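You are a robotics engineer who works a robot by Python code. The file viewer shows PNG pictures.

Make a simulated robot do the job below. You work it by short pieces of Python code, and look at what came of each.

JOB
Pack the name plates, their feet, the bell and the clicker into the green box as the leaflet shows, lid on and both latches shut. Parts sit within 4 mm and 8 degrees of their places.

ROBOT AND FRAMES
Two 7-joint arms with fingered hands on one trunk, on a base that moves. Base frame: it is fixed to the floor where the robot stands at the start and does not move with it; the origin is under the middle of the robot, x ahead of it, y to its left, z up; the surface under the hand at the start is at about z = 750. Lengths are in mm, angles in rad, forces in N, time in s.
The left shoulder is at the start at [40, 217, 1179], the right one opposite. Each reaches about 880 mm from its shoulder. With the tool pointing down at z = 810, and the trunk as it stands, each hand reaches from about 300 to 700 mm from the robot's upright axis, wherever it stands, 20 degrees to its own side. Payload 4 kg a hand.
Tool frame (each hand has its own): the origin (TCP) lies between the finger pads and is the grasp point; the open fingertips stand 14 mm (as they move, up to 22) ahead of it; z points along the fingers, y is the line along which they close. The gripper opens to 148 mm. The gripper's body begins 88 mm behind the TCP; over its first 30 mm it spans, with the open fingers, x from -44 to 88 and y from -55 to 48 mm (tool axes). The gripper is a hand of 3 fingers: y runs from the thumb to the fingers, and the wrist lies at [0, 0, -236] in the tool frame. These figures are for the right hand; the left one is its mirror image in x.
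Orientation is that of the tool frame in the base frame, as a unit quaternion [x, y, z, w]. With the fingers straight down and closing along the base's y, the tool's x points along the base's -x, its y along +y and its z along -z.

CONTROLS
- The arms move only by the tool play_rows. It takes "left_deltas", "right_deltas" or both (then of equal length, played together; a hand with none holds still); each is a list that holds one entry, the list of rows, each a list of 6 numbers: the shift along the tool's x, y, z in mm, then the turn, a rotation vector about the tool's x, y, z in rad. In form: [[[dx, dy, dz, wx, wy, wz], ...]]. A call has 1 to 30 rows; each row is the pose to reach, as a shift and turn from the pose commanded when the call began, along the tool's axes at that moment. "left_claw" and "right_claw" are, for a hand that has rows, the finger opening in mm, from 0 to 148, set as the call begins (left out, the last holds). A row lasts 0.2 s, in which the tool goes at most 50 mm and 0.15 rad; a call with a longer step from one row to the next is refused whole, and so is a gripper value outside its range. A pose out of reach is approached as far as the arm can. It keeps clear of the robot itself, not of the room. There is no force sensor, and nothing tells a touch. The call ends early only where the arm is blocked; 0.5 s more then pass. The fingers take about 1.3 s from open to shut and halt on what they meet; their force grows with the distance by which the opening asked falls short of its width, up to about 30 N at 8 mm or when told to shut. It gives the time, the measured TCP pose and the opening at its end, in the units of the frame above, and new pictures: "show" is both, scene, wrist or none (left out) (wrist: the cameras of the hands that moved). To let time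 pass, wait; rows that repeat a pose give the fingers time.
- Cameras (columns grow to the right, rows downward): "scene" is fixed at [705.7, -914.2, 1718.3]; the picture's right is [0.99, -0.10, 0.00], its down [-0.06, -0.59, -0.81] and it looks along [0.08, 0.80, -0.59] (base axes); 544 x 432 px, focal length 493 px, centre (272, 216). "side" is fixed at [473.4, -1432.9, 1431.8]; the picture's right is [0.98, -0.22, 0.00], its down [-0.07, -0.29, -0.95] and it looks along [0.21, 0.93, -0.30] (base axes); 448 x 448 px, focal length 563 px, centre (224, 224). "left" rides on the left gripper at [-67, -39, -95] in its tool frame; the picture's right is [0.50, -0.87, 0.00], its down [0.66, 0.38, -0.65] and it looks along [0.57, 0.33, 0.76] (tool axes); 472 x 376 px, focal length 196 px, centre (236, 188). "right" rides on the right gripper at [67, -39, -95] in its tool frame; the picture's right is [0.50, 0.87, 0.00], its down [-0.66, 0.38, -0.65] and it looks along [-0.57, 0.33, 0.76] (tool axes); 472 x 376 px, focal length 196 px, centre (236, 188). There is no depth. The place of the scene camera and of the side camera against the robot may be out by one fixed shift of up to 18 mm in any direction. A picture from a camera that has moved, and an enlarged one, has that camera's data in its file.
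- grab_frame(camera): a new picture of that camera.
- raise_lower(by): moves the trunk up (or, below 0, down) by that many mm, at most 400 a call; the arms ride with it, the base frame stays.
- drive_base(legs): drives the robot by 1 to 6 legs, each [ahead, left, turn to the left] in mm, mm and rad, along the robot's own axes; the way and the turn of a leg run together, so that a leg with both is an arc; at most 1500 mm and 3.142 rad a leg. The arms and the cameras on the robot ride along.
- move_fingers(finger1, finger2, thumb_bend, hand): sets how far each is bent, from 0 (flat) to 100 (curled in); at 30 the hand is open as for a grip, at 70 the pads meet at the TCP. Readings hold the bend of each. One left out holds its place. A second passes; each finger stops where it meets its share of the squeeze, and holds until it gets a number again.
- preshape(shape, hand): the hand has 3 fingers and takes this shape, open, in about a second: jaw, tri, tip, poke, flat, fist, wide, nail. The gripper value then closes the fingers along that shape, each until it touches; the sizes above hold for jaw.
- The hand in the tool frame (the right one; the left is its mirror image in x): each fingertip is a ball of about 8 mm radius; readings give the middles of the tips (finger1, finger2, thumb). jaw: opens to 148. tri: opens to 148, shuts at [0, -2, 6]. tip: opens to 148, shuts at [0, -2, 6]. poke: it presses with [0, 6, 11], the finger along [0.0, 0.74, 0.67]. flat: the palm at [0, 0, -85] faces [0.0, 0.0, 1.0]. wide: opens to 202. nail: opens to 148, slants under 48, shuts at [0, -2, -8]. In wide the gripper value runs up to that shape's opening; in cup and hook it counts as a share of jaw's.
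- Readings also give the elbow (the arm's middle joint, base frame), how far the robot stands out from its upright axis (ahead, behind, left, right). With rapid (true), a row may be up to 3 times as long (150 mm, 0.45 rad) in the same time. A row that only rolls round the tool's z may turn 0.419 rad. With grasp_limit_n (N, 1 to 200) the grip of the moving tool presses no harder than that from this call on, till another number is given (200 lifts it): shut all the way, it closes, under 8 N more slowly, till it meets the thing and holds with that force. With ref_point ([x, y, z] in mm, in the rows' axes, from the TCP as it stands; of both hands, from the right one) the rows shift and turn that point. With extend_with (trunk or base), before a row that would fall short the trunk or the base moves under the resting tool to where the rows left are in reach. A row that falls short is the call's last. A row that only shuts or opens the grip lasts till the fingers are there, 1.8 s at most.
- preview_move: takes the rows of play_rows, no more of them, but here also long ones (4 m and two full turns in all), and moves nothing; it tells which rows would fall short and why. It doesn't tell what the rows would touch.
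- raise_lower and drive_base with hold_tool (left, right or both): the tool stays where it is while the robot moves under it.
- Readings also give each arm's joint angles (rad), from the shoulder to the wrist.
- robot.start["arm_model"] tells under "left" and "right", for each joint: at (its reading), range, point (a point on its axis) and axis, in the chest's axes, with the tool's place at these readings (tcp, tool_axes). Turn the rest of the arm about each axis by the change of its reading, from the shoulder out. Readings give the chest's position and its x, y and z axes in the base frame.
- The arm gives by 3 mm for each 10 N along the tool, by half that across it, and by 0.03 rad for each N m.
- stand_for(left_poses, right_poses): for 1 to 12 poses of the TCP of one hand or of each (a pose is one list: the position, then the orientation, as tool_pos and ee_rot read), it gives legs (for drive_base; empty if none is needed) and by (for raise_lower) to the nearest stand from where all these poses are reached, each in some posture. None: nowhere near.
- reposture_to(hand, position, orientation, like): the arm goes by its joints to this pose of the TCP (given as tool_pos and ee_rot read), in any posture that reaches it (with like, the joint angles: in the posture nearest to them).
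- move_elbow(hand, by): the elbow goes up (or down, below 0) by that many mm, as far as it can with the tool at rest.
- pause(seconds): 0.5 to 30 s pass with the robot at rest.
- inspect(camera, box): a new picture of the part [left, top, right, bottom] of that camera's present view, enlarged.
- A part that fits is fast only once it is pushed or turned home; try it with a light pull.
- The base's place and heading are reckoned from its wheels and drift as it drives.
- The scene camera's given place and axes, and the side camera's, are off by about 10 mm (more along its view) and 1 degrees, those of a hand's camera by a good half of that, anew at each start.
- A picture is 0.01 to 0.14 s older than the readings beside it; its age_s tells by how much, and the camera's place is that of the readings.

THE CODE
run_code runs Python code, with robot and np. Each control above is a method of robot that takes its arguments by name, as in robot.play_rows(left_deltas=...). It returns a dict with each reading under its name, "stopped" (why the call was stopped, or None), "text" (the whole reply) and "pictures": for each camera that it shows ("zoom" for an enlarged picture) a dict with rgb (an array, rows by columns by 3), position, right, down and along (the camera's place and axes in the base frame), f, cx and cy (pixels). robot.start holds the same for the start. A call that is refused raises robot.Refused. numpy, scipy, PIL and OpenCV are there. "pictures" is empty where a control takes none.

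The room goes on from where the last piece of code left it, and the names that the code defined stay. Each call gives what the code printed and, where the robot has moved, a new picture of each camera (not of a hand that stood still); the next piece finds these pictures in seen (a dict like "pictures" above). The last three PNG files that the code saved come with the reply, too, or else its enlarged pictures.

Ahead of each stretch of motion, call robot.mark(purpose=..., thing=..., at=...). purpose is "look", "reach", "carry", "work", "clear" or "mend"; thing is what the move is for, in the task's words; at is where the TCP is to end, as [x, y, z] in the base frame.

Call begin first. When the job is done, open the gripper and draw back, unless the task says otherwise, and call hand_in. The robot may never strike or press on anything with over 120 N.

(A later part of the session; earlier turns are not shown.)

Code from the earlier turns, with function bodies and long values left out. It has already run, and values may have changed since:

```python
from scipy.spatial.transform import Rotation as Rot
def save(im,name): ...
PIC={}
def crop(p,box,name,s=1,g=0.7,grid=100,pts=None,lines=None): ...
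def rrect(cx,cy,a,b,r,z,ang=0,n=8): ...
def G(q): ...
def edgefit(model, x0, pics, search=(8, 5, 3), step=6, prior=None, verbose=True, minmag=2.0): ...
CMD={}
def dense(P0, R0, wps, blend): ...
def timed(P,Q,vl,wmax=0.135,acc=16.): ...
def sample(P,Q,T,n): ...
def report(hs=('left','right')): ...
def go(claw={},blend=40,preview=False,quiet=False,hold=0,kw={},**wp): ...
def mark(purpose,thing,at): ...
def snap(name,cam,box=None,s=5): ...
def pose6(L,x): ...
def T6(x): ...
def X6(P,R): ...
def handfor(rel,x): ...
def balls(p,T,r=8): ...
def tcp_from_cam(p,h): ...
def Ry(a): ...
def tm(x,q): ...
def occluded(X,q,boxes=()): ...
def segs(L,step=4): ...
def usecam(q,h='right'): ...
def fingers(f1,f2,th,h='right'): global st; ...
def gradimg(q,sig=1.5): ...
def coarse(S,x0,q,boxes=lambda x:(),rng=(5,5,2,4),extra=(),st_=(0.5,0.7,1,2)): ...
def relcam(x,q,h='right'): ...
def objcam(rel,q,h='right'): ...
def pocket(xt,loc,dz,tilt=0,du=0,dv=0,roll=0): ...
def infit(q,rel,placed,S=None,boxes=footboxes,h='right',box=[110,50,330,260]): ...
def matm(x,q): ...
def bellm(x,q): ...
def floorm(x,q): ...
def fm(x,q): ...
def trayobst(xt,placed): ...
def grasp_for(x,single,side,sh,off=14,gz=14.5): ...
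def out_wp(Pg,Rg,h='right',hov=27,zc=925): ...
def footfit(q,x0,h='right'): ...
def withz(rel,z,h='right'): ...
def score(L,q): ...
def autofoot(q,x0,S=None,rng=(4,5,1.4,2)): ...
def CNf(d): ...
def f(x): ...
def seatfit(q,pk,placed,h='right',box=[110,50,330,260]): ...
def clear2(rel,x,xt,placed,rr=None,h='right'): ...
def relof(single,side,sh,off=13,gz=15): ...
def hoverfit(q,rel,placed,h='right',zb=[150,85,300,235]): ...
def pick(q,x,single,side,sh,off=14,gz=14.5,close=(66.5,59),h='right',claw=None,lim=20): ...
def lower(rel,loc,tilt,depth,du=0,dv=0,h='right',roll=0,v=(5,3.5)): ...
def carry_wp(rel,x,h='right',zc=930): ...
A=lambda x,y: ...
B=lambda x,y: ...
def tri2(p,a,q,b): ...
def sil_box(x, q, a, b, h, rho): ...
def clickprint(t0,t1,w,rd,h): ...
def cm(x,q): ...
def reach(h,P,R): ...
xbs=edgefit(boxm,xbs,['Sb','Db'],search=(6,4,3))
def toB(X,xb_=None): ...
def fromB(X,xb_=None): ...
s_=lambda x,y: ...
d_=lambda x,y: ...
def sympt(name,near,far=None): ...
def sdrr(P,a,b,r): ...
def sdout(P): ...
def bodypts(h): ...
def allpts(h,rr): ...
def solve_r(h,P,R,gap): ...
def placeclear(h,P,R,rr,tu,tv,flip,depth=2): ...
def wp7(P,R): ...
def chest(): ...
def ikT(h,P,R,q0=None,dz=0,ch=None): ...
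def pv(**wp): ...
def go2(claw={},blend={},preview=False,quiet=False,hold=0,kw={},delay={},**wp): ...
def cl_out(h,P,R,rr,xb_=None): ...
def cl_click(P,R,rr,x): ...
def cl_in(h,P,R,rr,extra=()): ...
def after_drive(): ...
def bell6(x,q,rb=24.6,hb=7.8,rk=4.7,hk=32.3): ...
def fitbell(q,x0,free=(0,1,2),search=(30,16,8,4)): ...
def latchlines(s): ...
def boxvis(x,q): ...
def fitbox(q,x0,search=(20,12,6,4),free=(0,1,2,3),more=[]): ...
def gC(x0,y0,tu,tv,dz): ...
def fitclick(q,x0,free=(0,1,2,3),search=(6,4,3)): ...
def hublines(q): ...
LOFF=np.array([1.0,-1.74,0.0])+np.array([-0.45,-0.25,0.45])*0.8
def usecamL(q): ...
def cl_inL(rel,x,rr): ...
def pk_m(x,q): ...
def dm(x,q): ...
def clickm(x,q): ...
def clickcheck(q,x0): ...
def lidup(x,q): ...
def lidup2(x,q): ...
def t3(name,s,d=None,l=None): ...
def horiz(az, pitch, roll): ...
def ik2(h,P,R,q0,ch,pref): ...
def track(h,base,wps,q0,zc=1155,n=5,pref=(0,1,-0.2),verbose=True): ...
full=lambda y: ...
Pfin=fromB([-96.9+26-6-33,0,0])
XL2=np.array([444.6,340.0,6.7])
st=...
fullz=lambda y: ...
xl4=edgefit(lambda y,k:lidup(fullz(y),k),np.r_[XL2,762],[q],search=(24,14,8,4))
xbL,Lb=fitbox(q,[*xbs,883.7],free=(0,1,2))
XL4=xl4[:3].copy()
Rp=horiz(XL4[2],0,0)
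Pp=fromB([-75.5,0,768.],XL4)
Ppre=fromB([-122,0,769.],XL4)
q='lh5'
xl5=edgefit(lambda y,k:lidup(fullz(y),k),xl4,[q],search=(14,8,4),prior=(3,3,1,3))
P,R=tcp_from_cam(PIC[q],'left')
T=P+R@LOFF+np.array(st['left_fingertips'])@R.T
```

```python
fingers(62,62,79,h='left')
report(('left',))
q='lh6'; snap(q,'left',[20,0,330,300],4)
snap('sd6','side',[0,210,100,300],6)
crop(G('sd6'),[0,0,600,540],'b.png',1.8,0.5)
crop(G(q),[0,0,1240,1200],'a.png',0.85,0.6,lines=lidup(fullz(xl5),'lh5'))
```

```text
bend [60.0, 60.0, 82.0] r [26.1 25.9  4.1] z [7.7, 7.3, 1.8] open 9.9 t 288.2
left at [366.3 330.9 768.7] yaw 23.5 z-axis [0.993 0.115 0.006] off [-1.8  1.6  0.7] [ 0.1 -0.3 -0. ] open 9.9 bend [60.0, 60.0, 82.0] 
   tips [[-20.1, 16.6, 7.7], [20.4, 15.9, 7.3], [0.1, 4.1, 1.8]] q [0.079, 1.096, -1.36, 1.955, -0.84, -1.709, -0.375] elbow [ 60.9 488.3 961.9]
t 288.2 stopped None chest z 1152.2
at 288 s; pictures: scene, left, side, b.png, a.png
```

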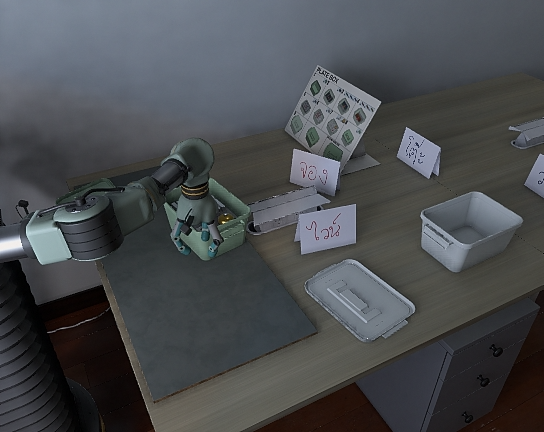

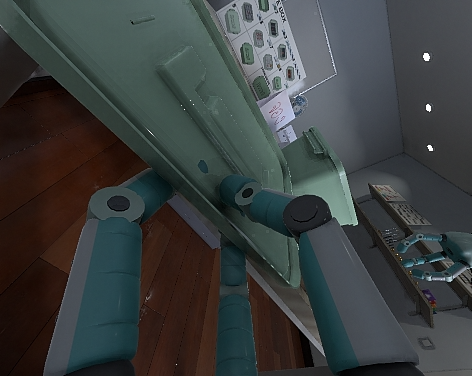

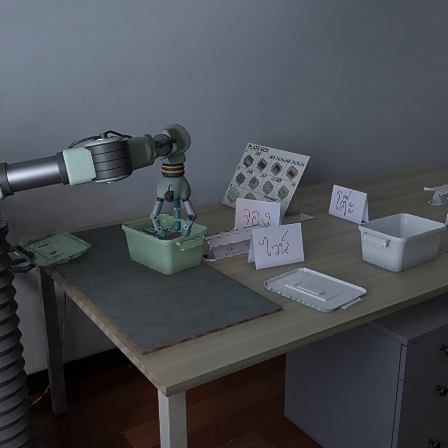

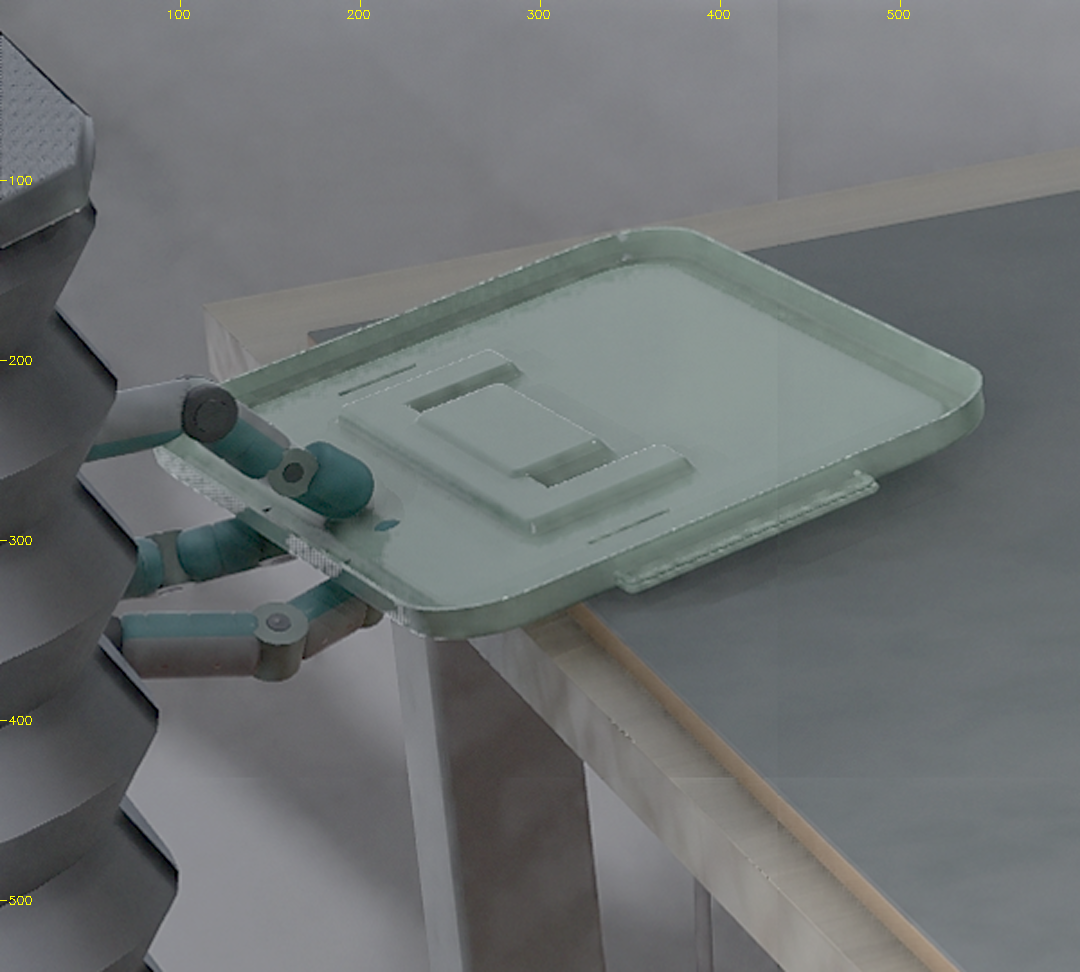

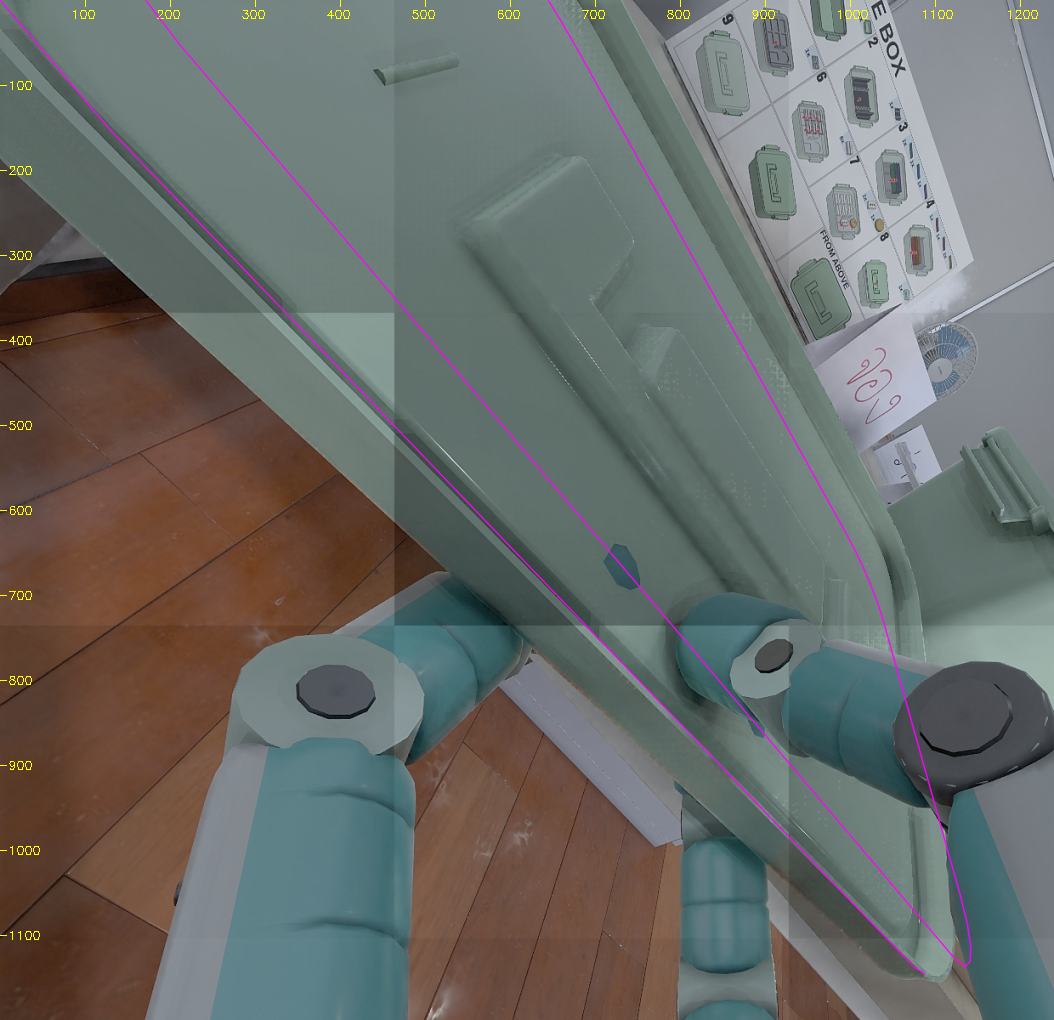

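```python
def lidvis(x,q,tabs=True):
    # local: z=0 flat top face, skirt to z=11.1
    p,r=T6(x); c=r.T@(G(q)['position']-p); a,b,rr,hs=96.9,127.3,29.6,11.1; L=[]
    top=rrect(0,0,a-0.3,b-0.3,rr,hs,n=6); bot=rrect(0,0,a-0.6,b-0.6,rr,0.6,n=6)
    for P_,isb in((top,0),(bot,1)):
        for p0,p1 in zip(P_[:-1],P_[1:]):
            d=p1-p0; n=np.array([d[1],-d[0],0]); front=n@(c-p0)>0
            vis=front or (c[2]>hs and not isb) or (c[2]<0 and isb)
            if not vis: continue
            if abs(d[0])>60 and (isb or c[2]<0):
                for s in(-1,1): L.append(np.array([[s*47,p0[1],p0[2]],[s*65,p0[1],p0[2]]]))
            else: L.append(np.array([p0,p1]))
    if tabs:
        for s in(-1,1):
            if s*c[1]>b or c[2]<0: L.append(np.array([[-37,s*137,0.5],[37,s*137,0.5]]))
    return L
def fitlid(x0,pics,search=(20,10,6,3),prior=(6,6,6,4,6,4),boxes=()):
    x=np.array(x0,float); pics=[pics] if isinstance(pics,str) else pics
    for i,sr in enumerate(search):
        V={}
        for k in pics:
            S=segs(lidvis(x,k),5); Wd=np.array(pose6(list(S),x)); p=G(k)
            ok=((Wd.mean(1)-p['position'])@p['along']>20)
            if PIC[k]['cam'] in('left','right'): ok&=~(occluded(Wd[:,0],k,boxes)|occluded(Wd[:,1],k,boxes))
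            V[k]=list(S[ok])
        x=edgefit(lambda y,k:pose6(V[k],y),x,pics,search=(sr,),prior=prior,verbose=i==len(search)-1)
    return x,{k:pose6(V[k],x) for k in pics}
x0=np.array([443,336,767.5,6.9,-8,0])
xA,LA=fitlid(x0,'sd6'); 
xB,LB=fitlid(x0,'lh6',search=(30,20,10,6,3))
crop(G('lh6'),[0,0,1240,1200],'a.png',0.7,0.6,lines=LB['lh6'])
crop(G('sd6'),[0,0,600,540],'b.png',1.4,0.5,lines=LA['sd6'])
relL=relcam(xB,'lh6','left'); print(relL)
```

```text
fit [446.81 351.34 763.13   6.8   -9.04  -1.2 ] [('sd6', 249, 254, 0.44)]
fit [441.93 338.87 768.43   6.65  -8.3   -1.13] [('lh6', 518, 836, 0.11)]
(array([ 0.6,  0.4, 75.7]), array([[-0. , -1. , -0. ],
       [-0.1,  0. , -1. ],
       [ 1. ,  0. , -0.1]]))
at 288 s; pictures: a.png, b.png
```

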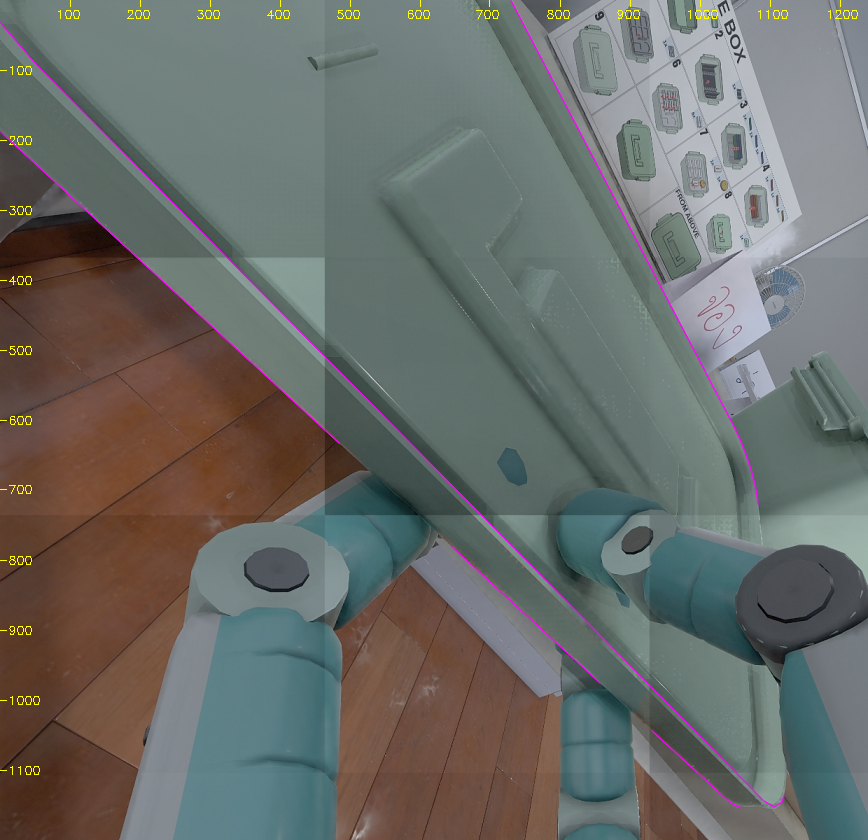

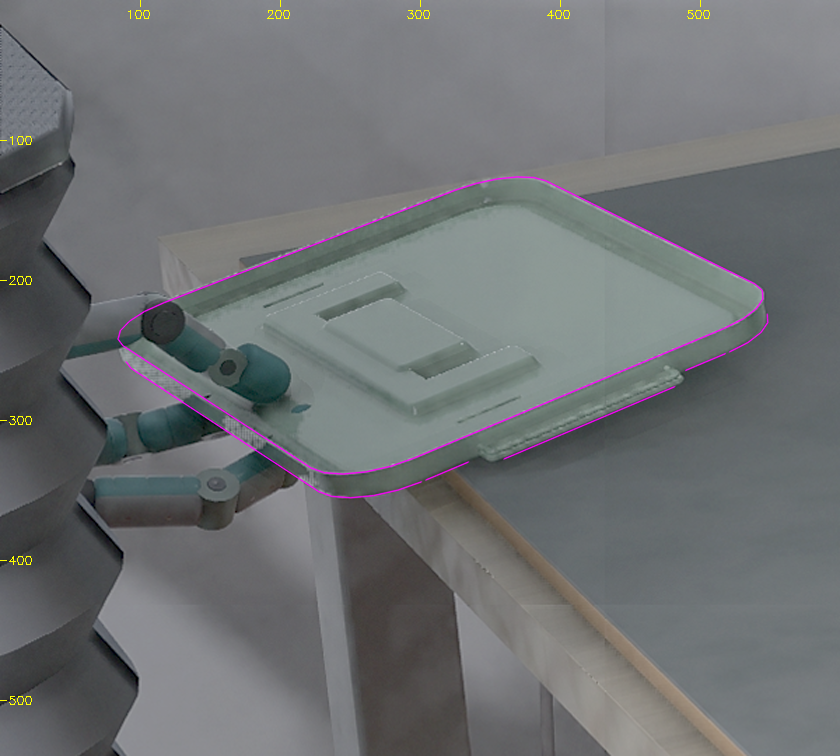

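```python
usecamL('lh6'); P0,R0=CMD['left']
mark('carry','lid',Pfin)
go(left=[(P0+[0,0,12],R0,7),(P0+[8,1,60],R0,16)],blend=5)
q='lh7'; snap(q,'left',[20,0,330,300],4)
xC,LC=fitlid(objcam(relL,q,'left'),q,search=(40,25,12,6,3))
crop(G(q),[0,0,1240,1200],'a.png',0.7,0.6,lines=LC[q])
relL2=relcam(xC,q,'left'); print(relL2[0], np.degrees(Rot.from_matrix(relL[1].T@relL2[1]).as_rotvec()))
```

```text
6 rows
left at [376.4 331.4 826.4] yaw 82.6 z-axis [0.993 0.115 0.   ] off [ 1.3  0.3 -3.7] [-0.1  0.5 -0. ] open 8.8 bend [61.0, 61.0, 84.0] 
   tips [[-20.2, 15.0, 7.4], [19.8, 14.7, 6.2], [-0.2, 2.3, 1.6]] q [0.099, 1.21, -1.321, 2.162, -0.766, -1.693, -0.49] elbow [ 58.1 508.5 999. ]
t 290.0 stopped None chest z 1152.2
fit [450.59 338.49 824.82   6.43  -6.34   0.25] [('lh7', 542, 863, 0.08)]
[ 1.2  1.5 74.7] [ 1.4  1.6 -0.4]
at 290 s; pictures: scene, left, side, a.png
```

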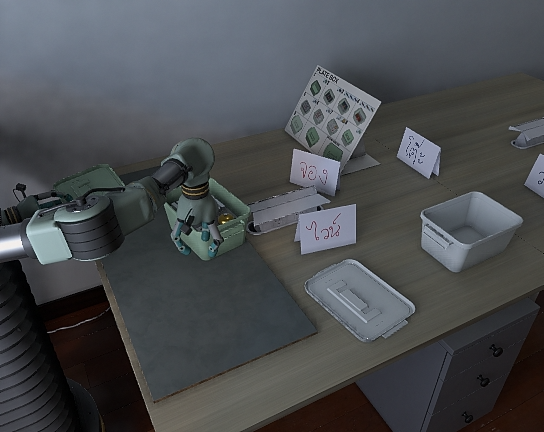

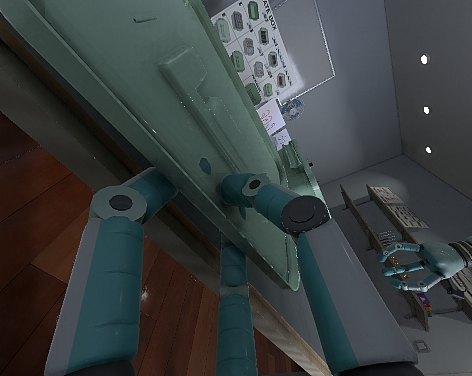

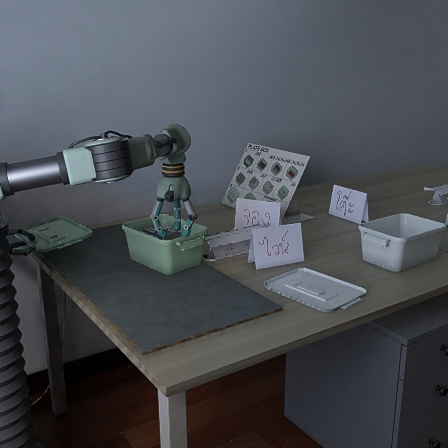

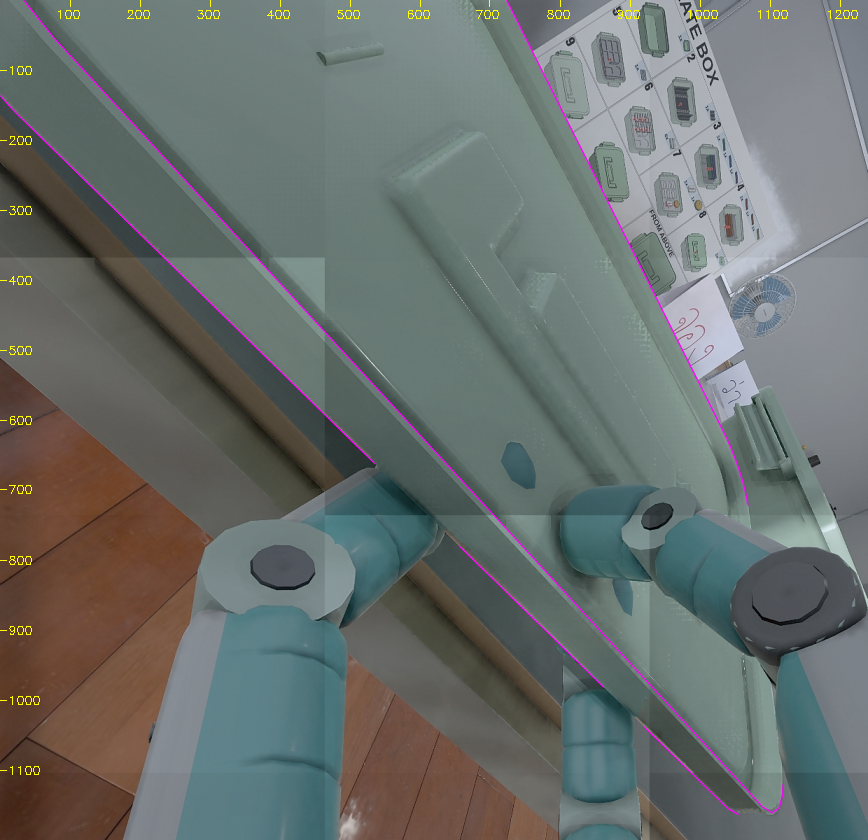

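```python
xbN=np.array([722.6,33.0,9.75])
Pfin=fromB([-74.7-36,0,0],xbN)
Phov=Pfin.copy(); Phov[2]=925
wpF=[([440,332,905],horiz(7,0,-40),30),([490,327,945],horiz(8,0,-90),30),([530,300,975],horiz(9,-4,-135),30),([570,190,965],horiz(9.75,-10,-180),32),(Phov+[-2,10,18],horiz(9.75,-12,-180),32),(Phov,horiz(9.75,-12,-180),12)]
D=dense(*CMD['left'],wpF,30); T_=timed(*D); n=int(np.ceil(T_[-1])); PP,RR=sample(D[0],D[1],T_,n); print(n)
LP=np.vstack([segs([rrect(0,0,97,127.3,29,z)],8)[:,0] for z in(0,11)]+[np.array([[a,s*137,0] for a in(-41,0,41) for s in(-1,1)])])
for k,(P,R) in enumerate(zip(PP,RR)):
    o=[]
    for dr in(10,0,-12):
        Lp=(LP+[75,0,0])@Ry(dr).T-[75,0,0]
        X=(Lp@relL2[1].T+relL2[0])@R.T+P
        o.append((round(X[:,2].min()-762),round(sdout(toB(X,xbN)).min())))
    print(k,P.round(),o,round(cl_out('left',P,R,[25,25,2],xbN)))
go(left=wpF,blend=30,preview=True)
```

```text
42
0 [378. 331. 834.] [(49, 123), (57, 119), (52, 122)] 289
1 [386. 331. 843.] [(48, 113), (56, 113), (53, 121)] 280
2 [395. 331. 853.] [(47, 106), (55, 110), (53, 124)] 272
3 [403. 332. 863.] [(45, 101), (54, 112), (53, 132)] 264
4 [412. 332. 873.] [(43, 100), (53, 118), (52, 143)] 256
5 [420. 332. 882.] [(42, 106), (52, 128), (53, 155)] 249
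6 [429. 332. 892.] [(42, 116), (51, 141), (53, 168)] 243
7 [439. 331. 902.] [(42, 128), (50, 156), (54, 183)] 237
8 [445. 331. 908.] [(39, 141), (47, 170), (52, 197)] 233
9 [450. 331. 912.] [(36, 153), (43, 183), (48, 209)] 231
10 [455. 330. 917.] [(34, 163), (40, 193), (44, 221)] 230
11 [460. 330. 921.] [(33, 170), (38, 200), (42, 233)] 229
12 [465. 329. 925.] [(33, 175), (37, 205), (40, 241)] 227
13 [471. 329. 929.] [(34, 178), (37, 208), (40, 243)] 226
14 [476. 328. 934.] [(36, 177), (38, 207), (40, 243)] 225
15 [481. 327. 938.] [(39, 172), (40, 202), (41, 233)] 220
16 [486. 325. 942.] [(43, 164), (44, 194), (44, 218)] 215
17 [491. 323. 946.] [(48, 154), (48, 182), (48, 203)] 208
18 [496. 321. 949.] [(54, 140), (54, 166), (51, 187)] 202
19 [501. 319. 953.] [(62, 126), (60, 149), (55, 170)] 195
20 [506. 316. 957.] [(70, 112), (68, 132), (61, 153)] 189
21 [511. 313. 961.] [(79, 97), (77, 116), (68, 135)] 183
22 [515. 310. 964.] [(89, 83), (87, 100), (75, 118)] 178
23 [520. 306. 966.] [(99, 70), (97, 85), (82, 102)] 173
24 [524. 302. 969.] [(109, 61), (107, 72), (89, 86)] 169
25 [527. 297. 971.] [(118, 52), (117, 62), (96, 72)] 165
26 [534. 286. 973.] [(129, 45), (129, 45), (106, 51)] 156
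27 [540. 273. 973.] [(139, 39), (138, 37), (115, 34)] 146
28 [545. 260. 971.] [(148, 40), (148, 34), (123, 25)] 137
29 [550. 246. 970.] [(158, 44), (158, 37), (133, 20)] 128
30 [555. 232. 969.] [(168, 53), (168, 48), (143, 22)] 121
31 [560. 218. 968.] [(178, 63), (179, 59), (154, 33)] 114
32 [565. 204. 966.] [(187, 74), (190, 70), (166, 44)] 105
33 [569. 190. 965.] [(196, 84), (199, 81), (176, 55)] 92
34 [577. 161. 961.] [(192, 80), (196, 78), (174, 52)] 71
35 [585. 131. 957.] [(188, 76), (192, 74), (171, 49)] 55
36 [592. 101. 953.] [(184, 72), (188, 70), (168, 46)] 48
37 [600.  71. 949.] [(180, 67), (184, 65), (165, 43)] 43
38 [607.  42. 945.] [(176, 63), (179, 61), (162, 40)] 39
39 [611.  27. 940.] [(171, 59), (175, 57), (158, 36)] 35
40 [613.  19. 933.] [(164, 53), (167, 50), (150, 29)] 29
41 [613.  14. 925.] [(156, 46), (159, 43), (143, 21)] 24
every row is in reach
left fingertips at the last pose, as now bent (base frame): [[373.0, 467.0, 938.0], [365.0, 477.0, 976.0], [359.0, 479.0, 953.0]]
every row is in reach
left fingertips at the last pose, as now bent (base frame): [[581.0, 225.0, 936.0], [559.0, 258.0, 935.0], [567.0, 240.0, 923.0]]
at 290 s; pictures: scene, side
```

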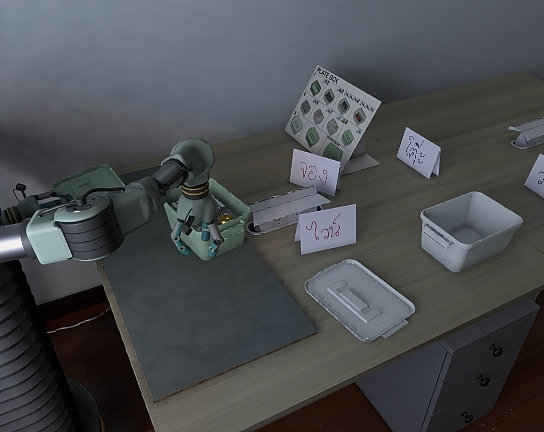

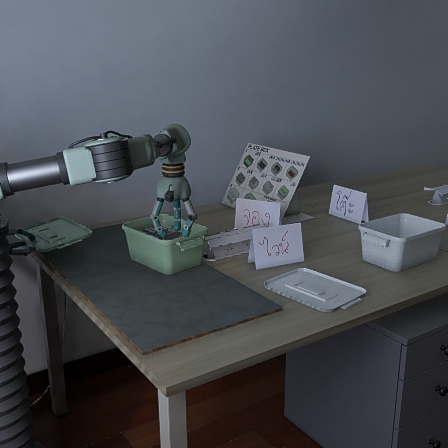

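```python
wpF=[([440,332,908],horiz(7,0,-40),30),([490,330,948],horiz(8,0,-90),30),([528,312,975],horiz(9,-3,-135),30),([552,265,982],horiz(9.75,-9,-180),30)]
go(left=wpF,blend=30)
q='lh8'; snap(q,'left',[20,0,330,300],4)
xD,LD=fitlid(objcam(relL2,q,'left'),q,search=(60,40,25,12,6,3),prior=(8,8,12,6,12,6))
crop(G(q),[0,0,1240,1200],'a.png',0.8,0.6,lines=LD[q])
relL3=relcam(xD,q,'left'); print(relL3[0], np.degrees(Rot.from_matrix(relL2[1].T@relL3[1]).as_rotvec()))
```

```text
35 rows
left at [552.8 265.8 976.1] yaw -168.8 z-axis [0.976 0.165 0.145] off [ 0.8  0.8 -5.9] [ 0.1  0.7 -0.1] open 8.7 bend [61.0, 61.0, 83.0] 
   tips [[-20.0, 15.7, 6.5], [20.5, 15.6, 5.8], [-0.2, 2.3, 1.6]] q [0.199, 0.721, -0.524, 2.197, -0.466, -1.134, 1.599] elbow [120.6 409.7 879.4]
t 298.2 stopped None chest z 1151.9
fit [ 631.74  278.98  993.6    12.94   -0.4  -183.23] [('lh8', 428, 752, 0.32)]
[ 1.3  4.8 80.3] [-3.5 -1.7 -3. ]
at 298 s; pictures: scene, left, side, a.png
```

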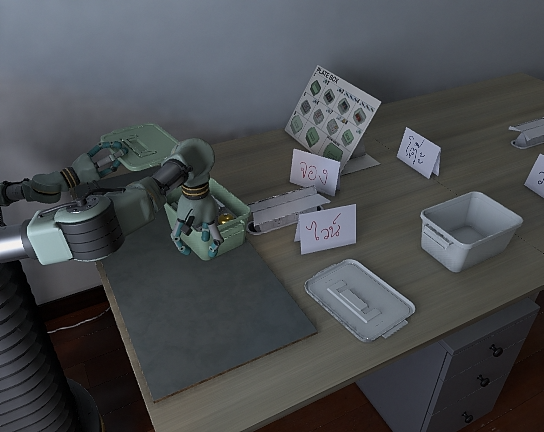

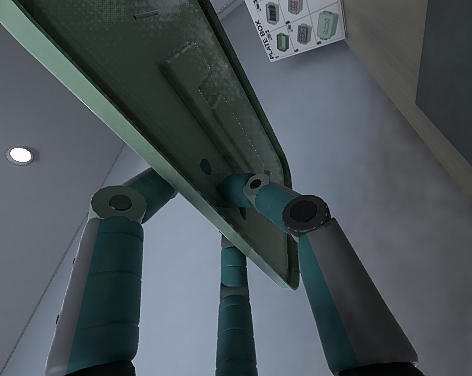

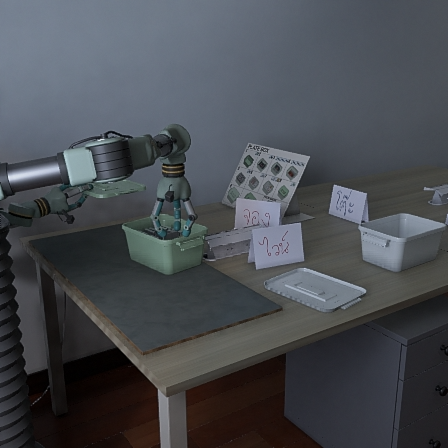

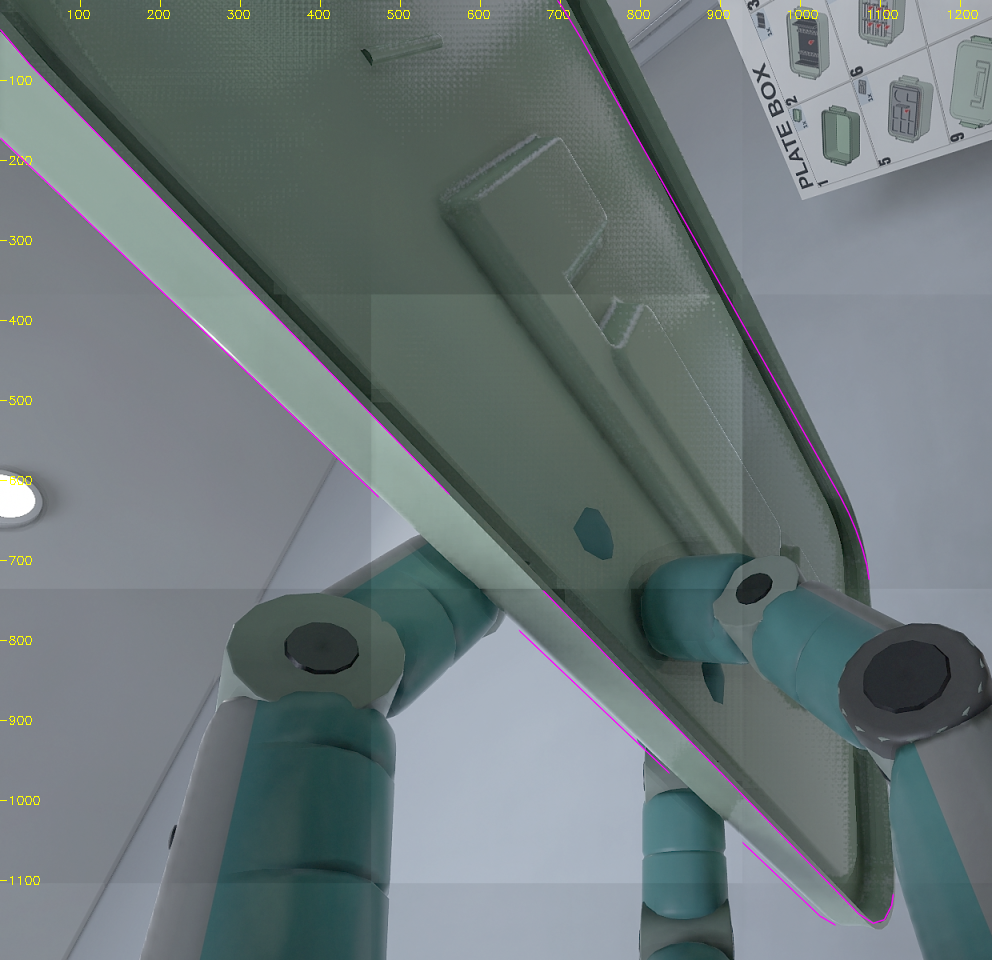

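```python
q='lh8'
best_=None
for dp in (0,2,3.5,5):
    p,r=T6(objcam(relL2,q,'left')); piv=p-r@[75,0,0]; r2=r@Ry(-dp); x0=X6(piv+r2@[75,0,0],r2)
    xD,LD=fitlid(x0,q,search=(12,6,3),prior=(3,3,4,2,4,2))
    rel=relcam(xD,q,'left'); print(dp,rel[0], np.degrees(Rot.from_matrix(relL2[1].T@rel[1]).as_rotvec()))
    if dp==3.5: keep=(xD,LD,rel)
xD,LD,relL3=keep
crop(G(q),[0,0,1240,1200],'a.png',0.8,0.6,lines=LD[q])
snap('sc8','scene',[60,110,200,200],6)
crop(G('sc8'),[0,0,840,540],'b.png',1.5,0.6,lines=pose6(lidvis(xD,'sc8'),xD))
```

```text
fit [ 621.16  280.16  987.72    9.02   -4.08 -179.78] [('lh8', 515, 893, 0.45)]
0 [ 4.2  0.5 69.3] [-0.2  1.9  1. ]
fit [ 621.34  268.79  981.31    9.11   -1.51 -179.88] [('lh8', 526, 1013, 0.49)]
2 [-7.1 -5.5 66.7] [-0.3 -0.7  0.9]
fit [ 627.31  276.88  986.1     9.28    0.45 -179.81] [('lh8', 530, 874, 0.22)]
3.5 [-0.1 -1.9 74.6] [-0.2 -2.7  0.7]
fit [ 632.41  281.79  986.67    8.23    3.89 -178.73] [('lh8', 389, 750, 0.2)]
5 [ 3.9 -2.2 80.4] [ 0.9 -6.1  1.9]
at 298 s; pictures: a.png, b.png
```

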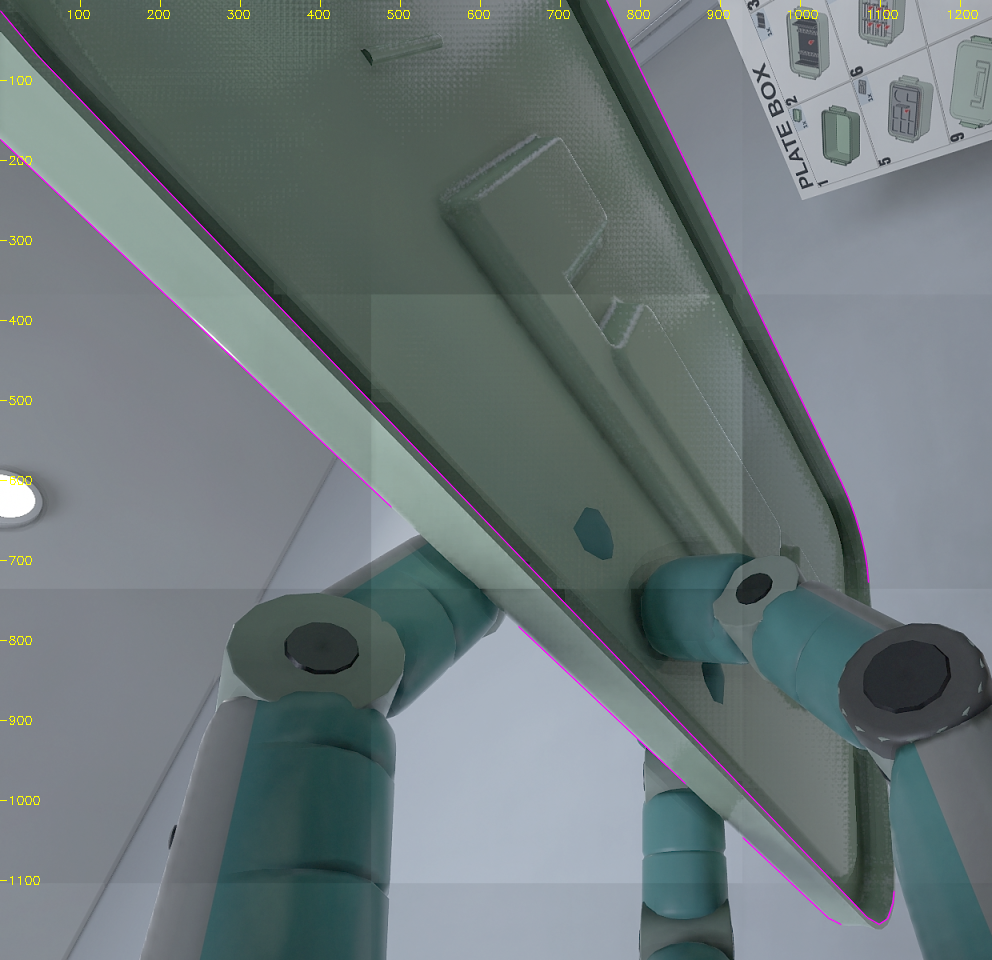

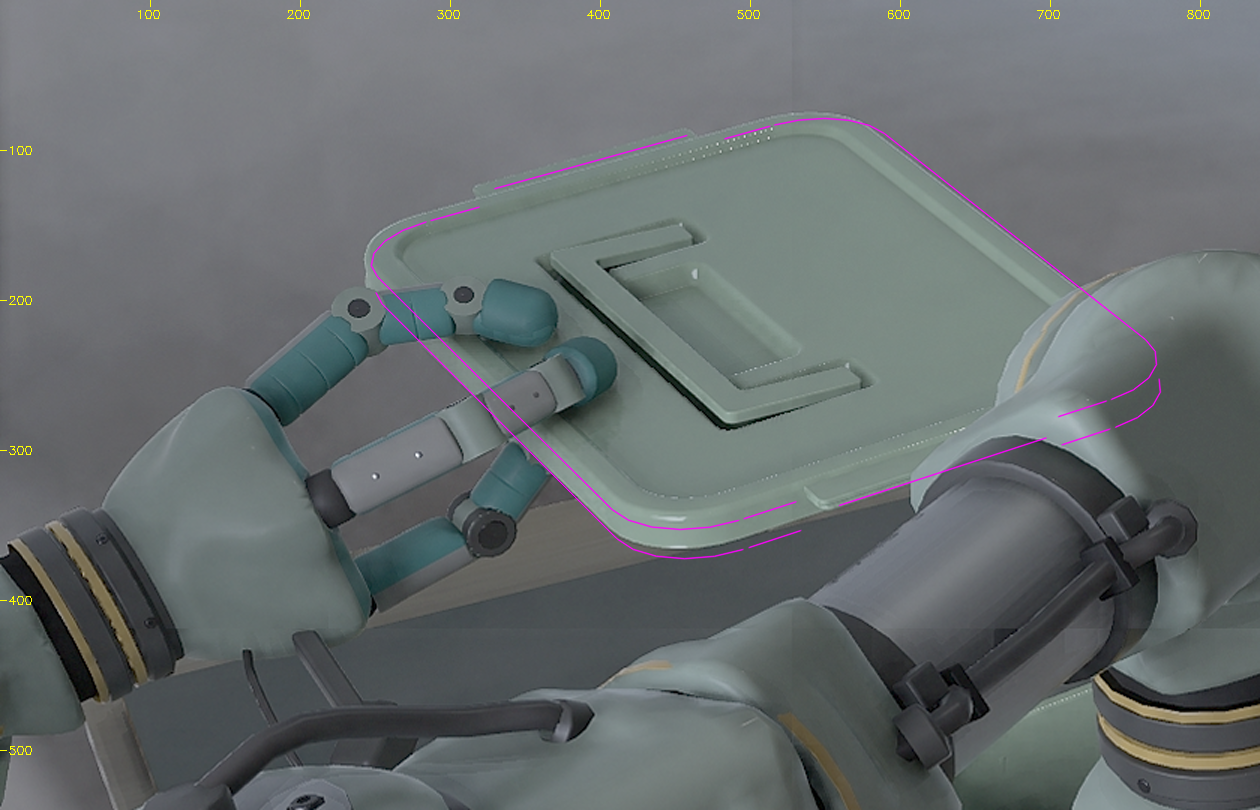

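```python
usecam('lh8','left')
OFFS=38
def lidpose(off,zc,pitch,xb_,dv=0,dyaw=0):
    c=fromB([-off,dv,zc],xb_); return np.array([*c,xb_[2]+dyaw,pitch,180.])
xs=lidpose(OFFS,890.5,-3,xbN); Ps,Rs=handfor(relL3,xs); print(Ps,Rs[:,2])
T=np.array(st['left_fingertips']); print(toB(Ps+(T+LOFF)@Rs.T,xbN))
print(cl_out('left',Ps,Rs,[25,25,-2],xbN))
Ph=Ps+[0,0,17]
wp=[(Ph+[-6,45,45],Rs,34),(Ph+[0,0,12],Rs,22),(Ph,Rs,8)]
mark('carry','lid',Ps)
go(left=wp,blend=25,preview=True)
```

```text
[612.9  13.8 877. ] [1.  0.2 0.2]
[[-107.3  -19.7  891.8]
 [-108.3   20.8  891.6]
 [-109.5    0.1  877.7]]
4.98037749998117
every row is in reach
left fingertips at the last pose, as now bent (base frame): [[578.0, 223.0, 911.0], [557.0, 257.0, 910.0], [566.0, 239.0, 898.0]]
at 298 s; pictures: scene, side
```

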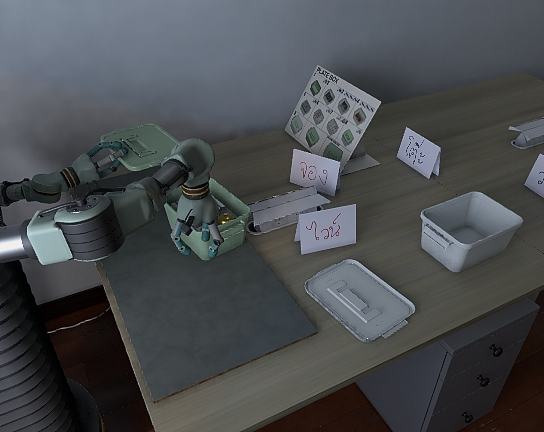

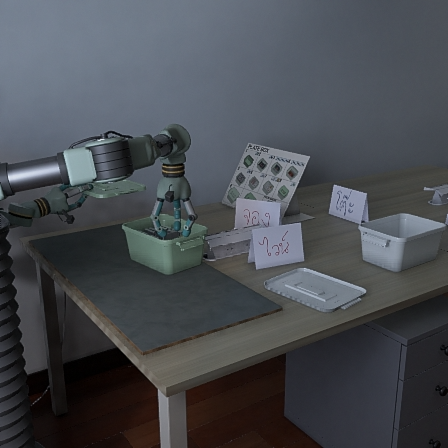

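```python
go(left=wp,blend=25)
q='lh9'; snap(q,'left',None,4)
xE,LE=fitlid(objcam(relL3,q,'left'),q,search=(10,6,3),prior=(3,3,4,2,4,2))
relL4=relcam(xE,q,'left'); print(relL4[0], np.degrees(Rot.from_matrix(relL3[1].T@relL4[1]).as_rotvec()))
crop(G(q),[0,0,1888,1504],'a.png',0.65,0.6,lines=LE[q]+[(fromB(rrect(0,0,92.6,122.9,26,z),xbN)[np.r_[8:24]],(255,255,0)) for z in(872,883.2)])
snap('rb9','right',[180,160,400,340],6)
crop(G('rb9'),[0,0,1320,1080],'b.png',0.9,0.6,lines=pose6(lidvis(xE,'rb9'),xE))
```

```text
12 rows
left at [612.9  14.6 895.9] yaw -170.7 z-axis [0.963 0.174 0.205] off [-0.   0.8  1.9] [-0.2  0.1  0. ] open 8.7 bend [61.0, 61.0, 81.0] 
   tips [[-20.0, 15.7, 6.5], [20.5, 15.6, 5.8], [-0.3, 1.7, 0.8]] q [0.405, 0.075, -0.873, 1.56, -1.004, -1.232, 1.812] elbow [200.6 184.7 822.8]
t 301.9 stopped None chest z 1151.9
fit [691.73  24.34 911.44   9.96  -0.93 179.95] [('lh9', 418, 825, 0.1)]
[-3.4  0.5 81.5] [ 0.  -2.  -0.1]
at 302 s; pictures: scene, left, side, a.png, b.png
```

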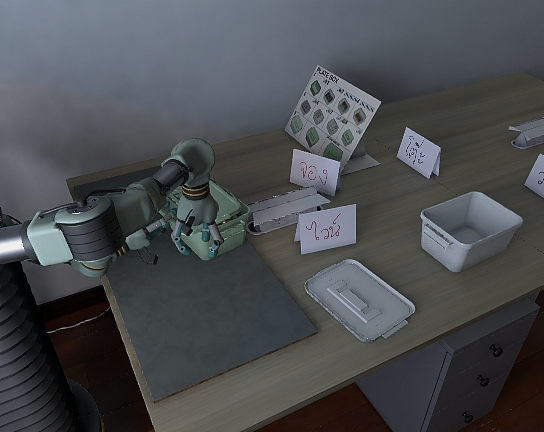

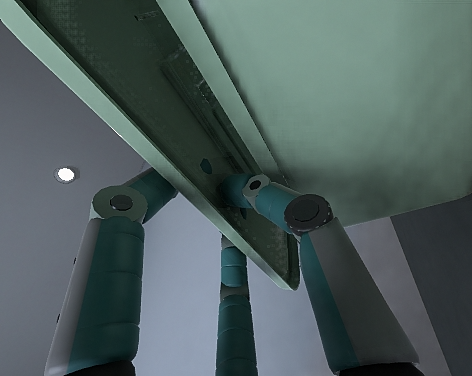

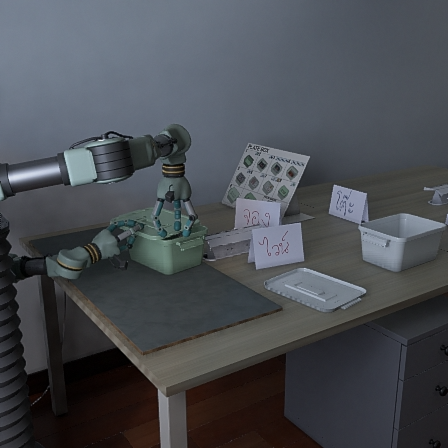

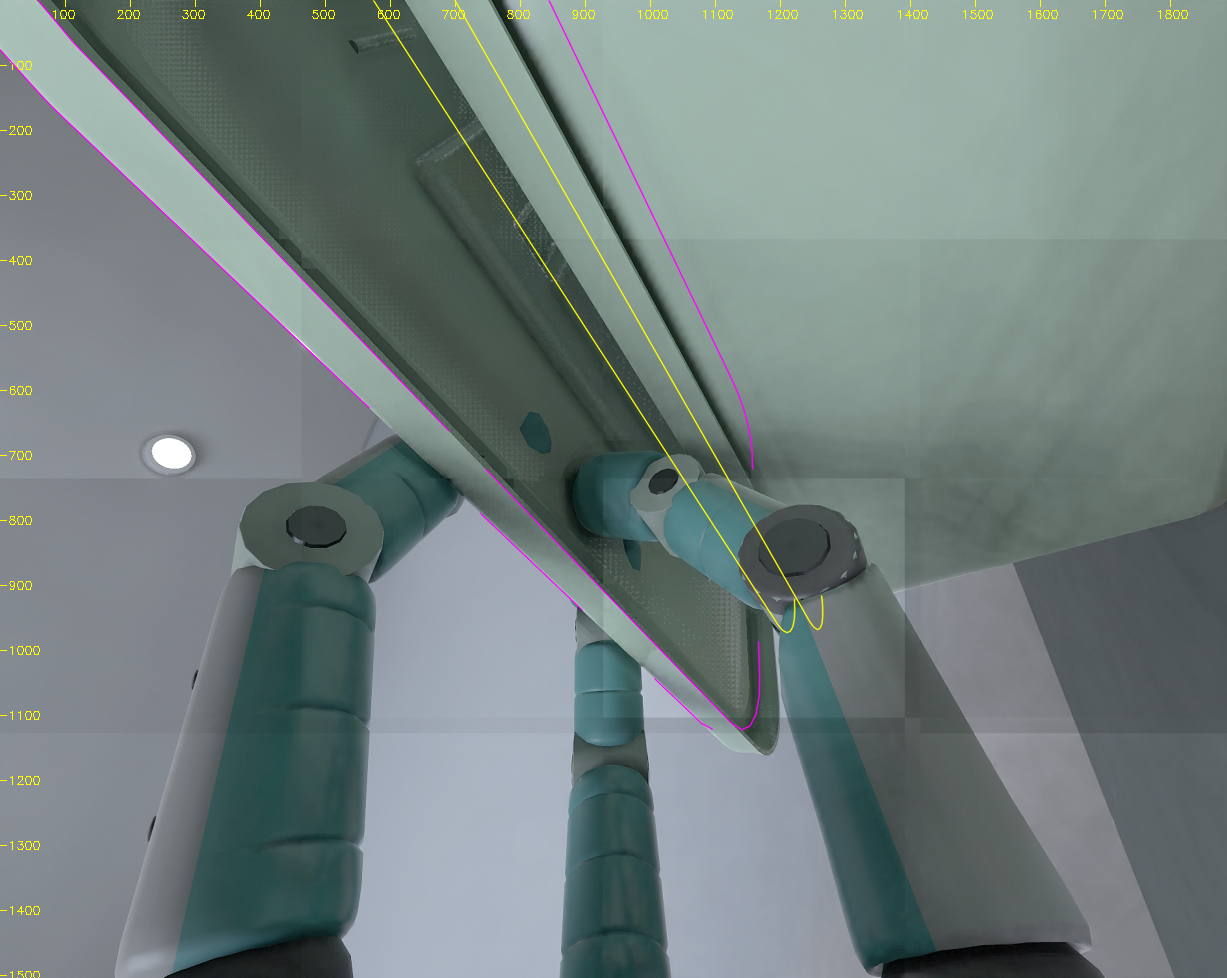

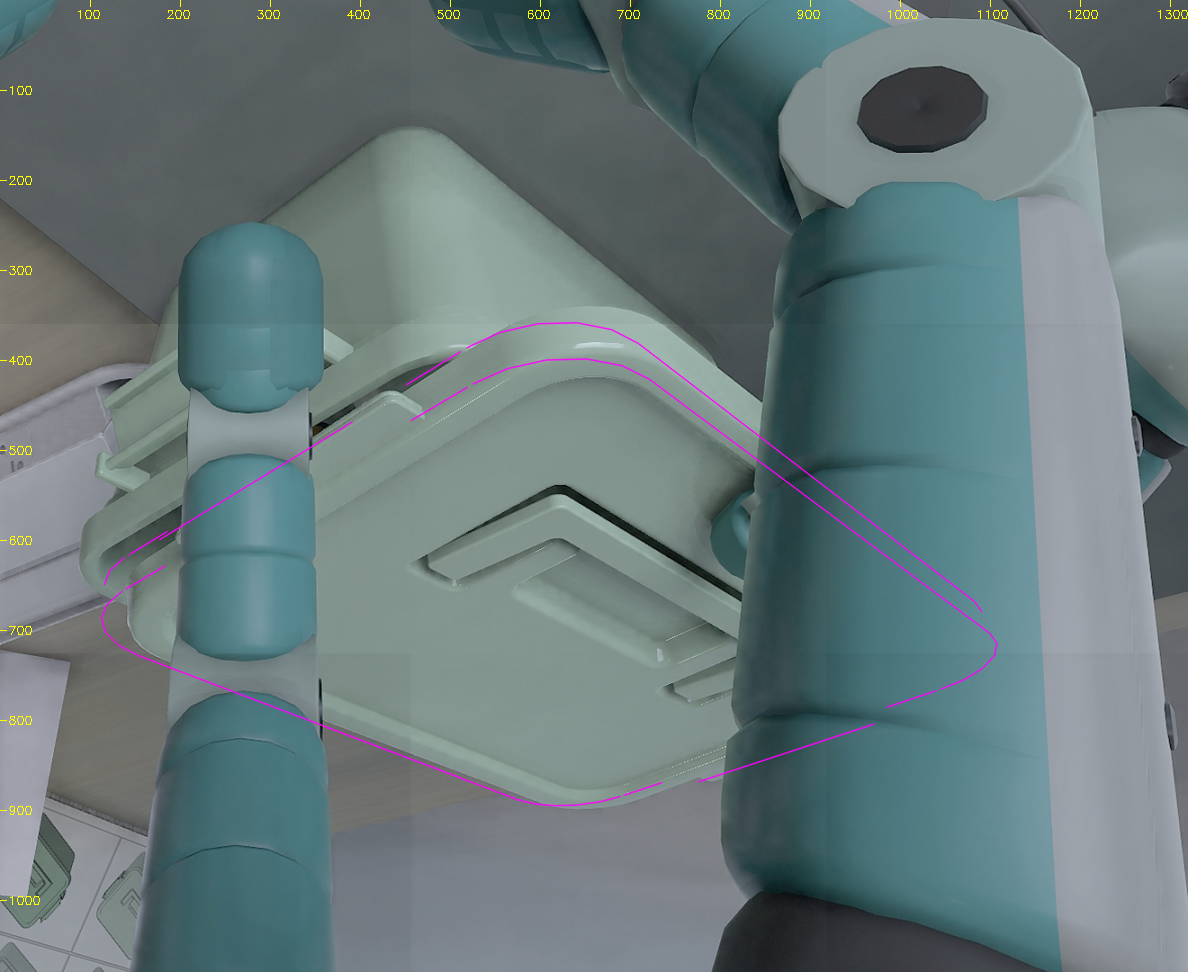

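```python
xE0=objcam(relL3,'lh9','left'); print(xE0)
snap('sc9','scene',[130,170,260,270],6); snap('sd9','side',[90,190,220,285],6)
ims=[]
RES={}
for k,bx in (('rb9',[0,0,1320,1080]),('sc9',[0,0,780,600]),('sd9',[0,0,780,570])):
    xl_,Ll=fitlid(xE0,k,search=(14,8,5,3),prior=(4,4,4,1.5,1.5,1.5))
    RES[k]=xl_
    ims.append(crop(G(k),bx,None,900/bx[2],0.6,lines=Ll[k]+[(l,(255,255,0)) for l in boxvis(np.r_[xbN,883.7],k)]))
save(ims[0],'a.png'); save(crop(G('sc9'),[0,0,780,600],None,1.6,0.6,lines=pose6(lidvis(RES['sc9'],'sc9'),RES['sc9'])),'b.png'); save(crop(G('sd9'),[0,0,780,570],None,1.6,0.6),'c.png')
```

```text
[684.9  26.5 907.7   9.8  -2.9 179.9]
fit [683.65  26.33 911.18  10.26  -2.34 180.1 ] [('rb9', 126, 152, 0.37)]
fit [687.13  27.16 906.99   9.51  -2.64 178.69] [('sc9', 149, 229, 0.61)]
fit [686.03  32.74 910.14  10.5   -2.79 179.8 ] [('sd9', 199, 231, 0.6)]
at 302 s; pictures: a.png, b.png, c.png
```

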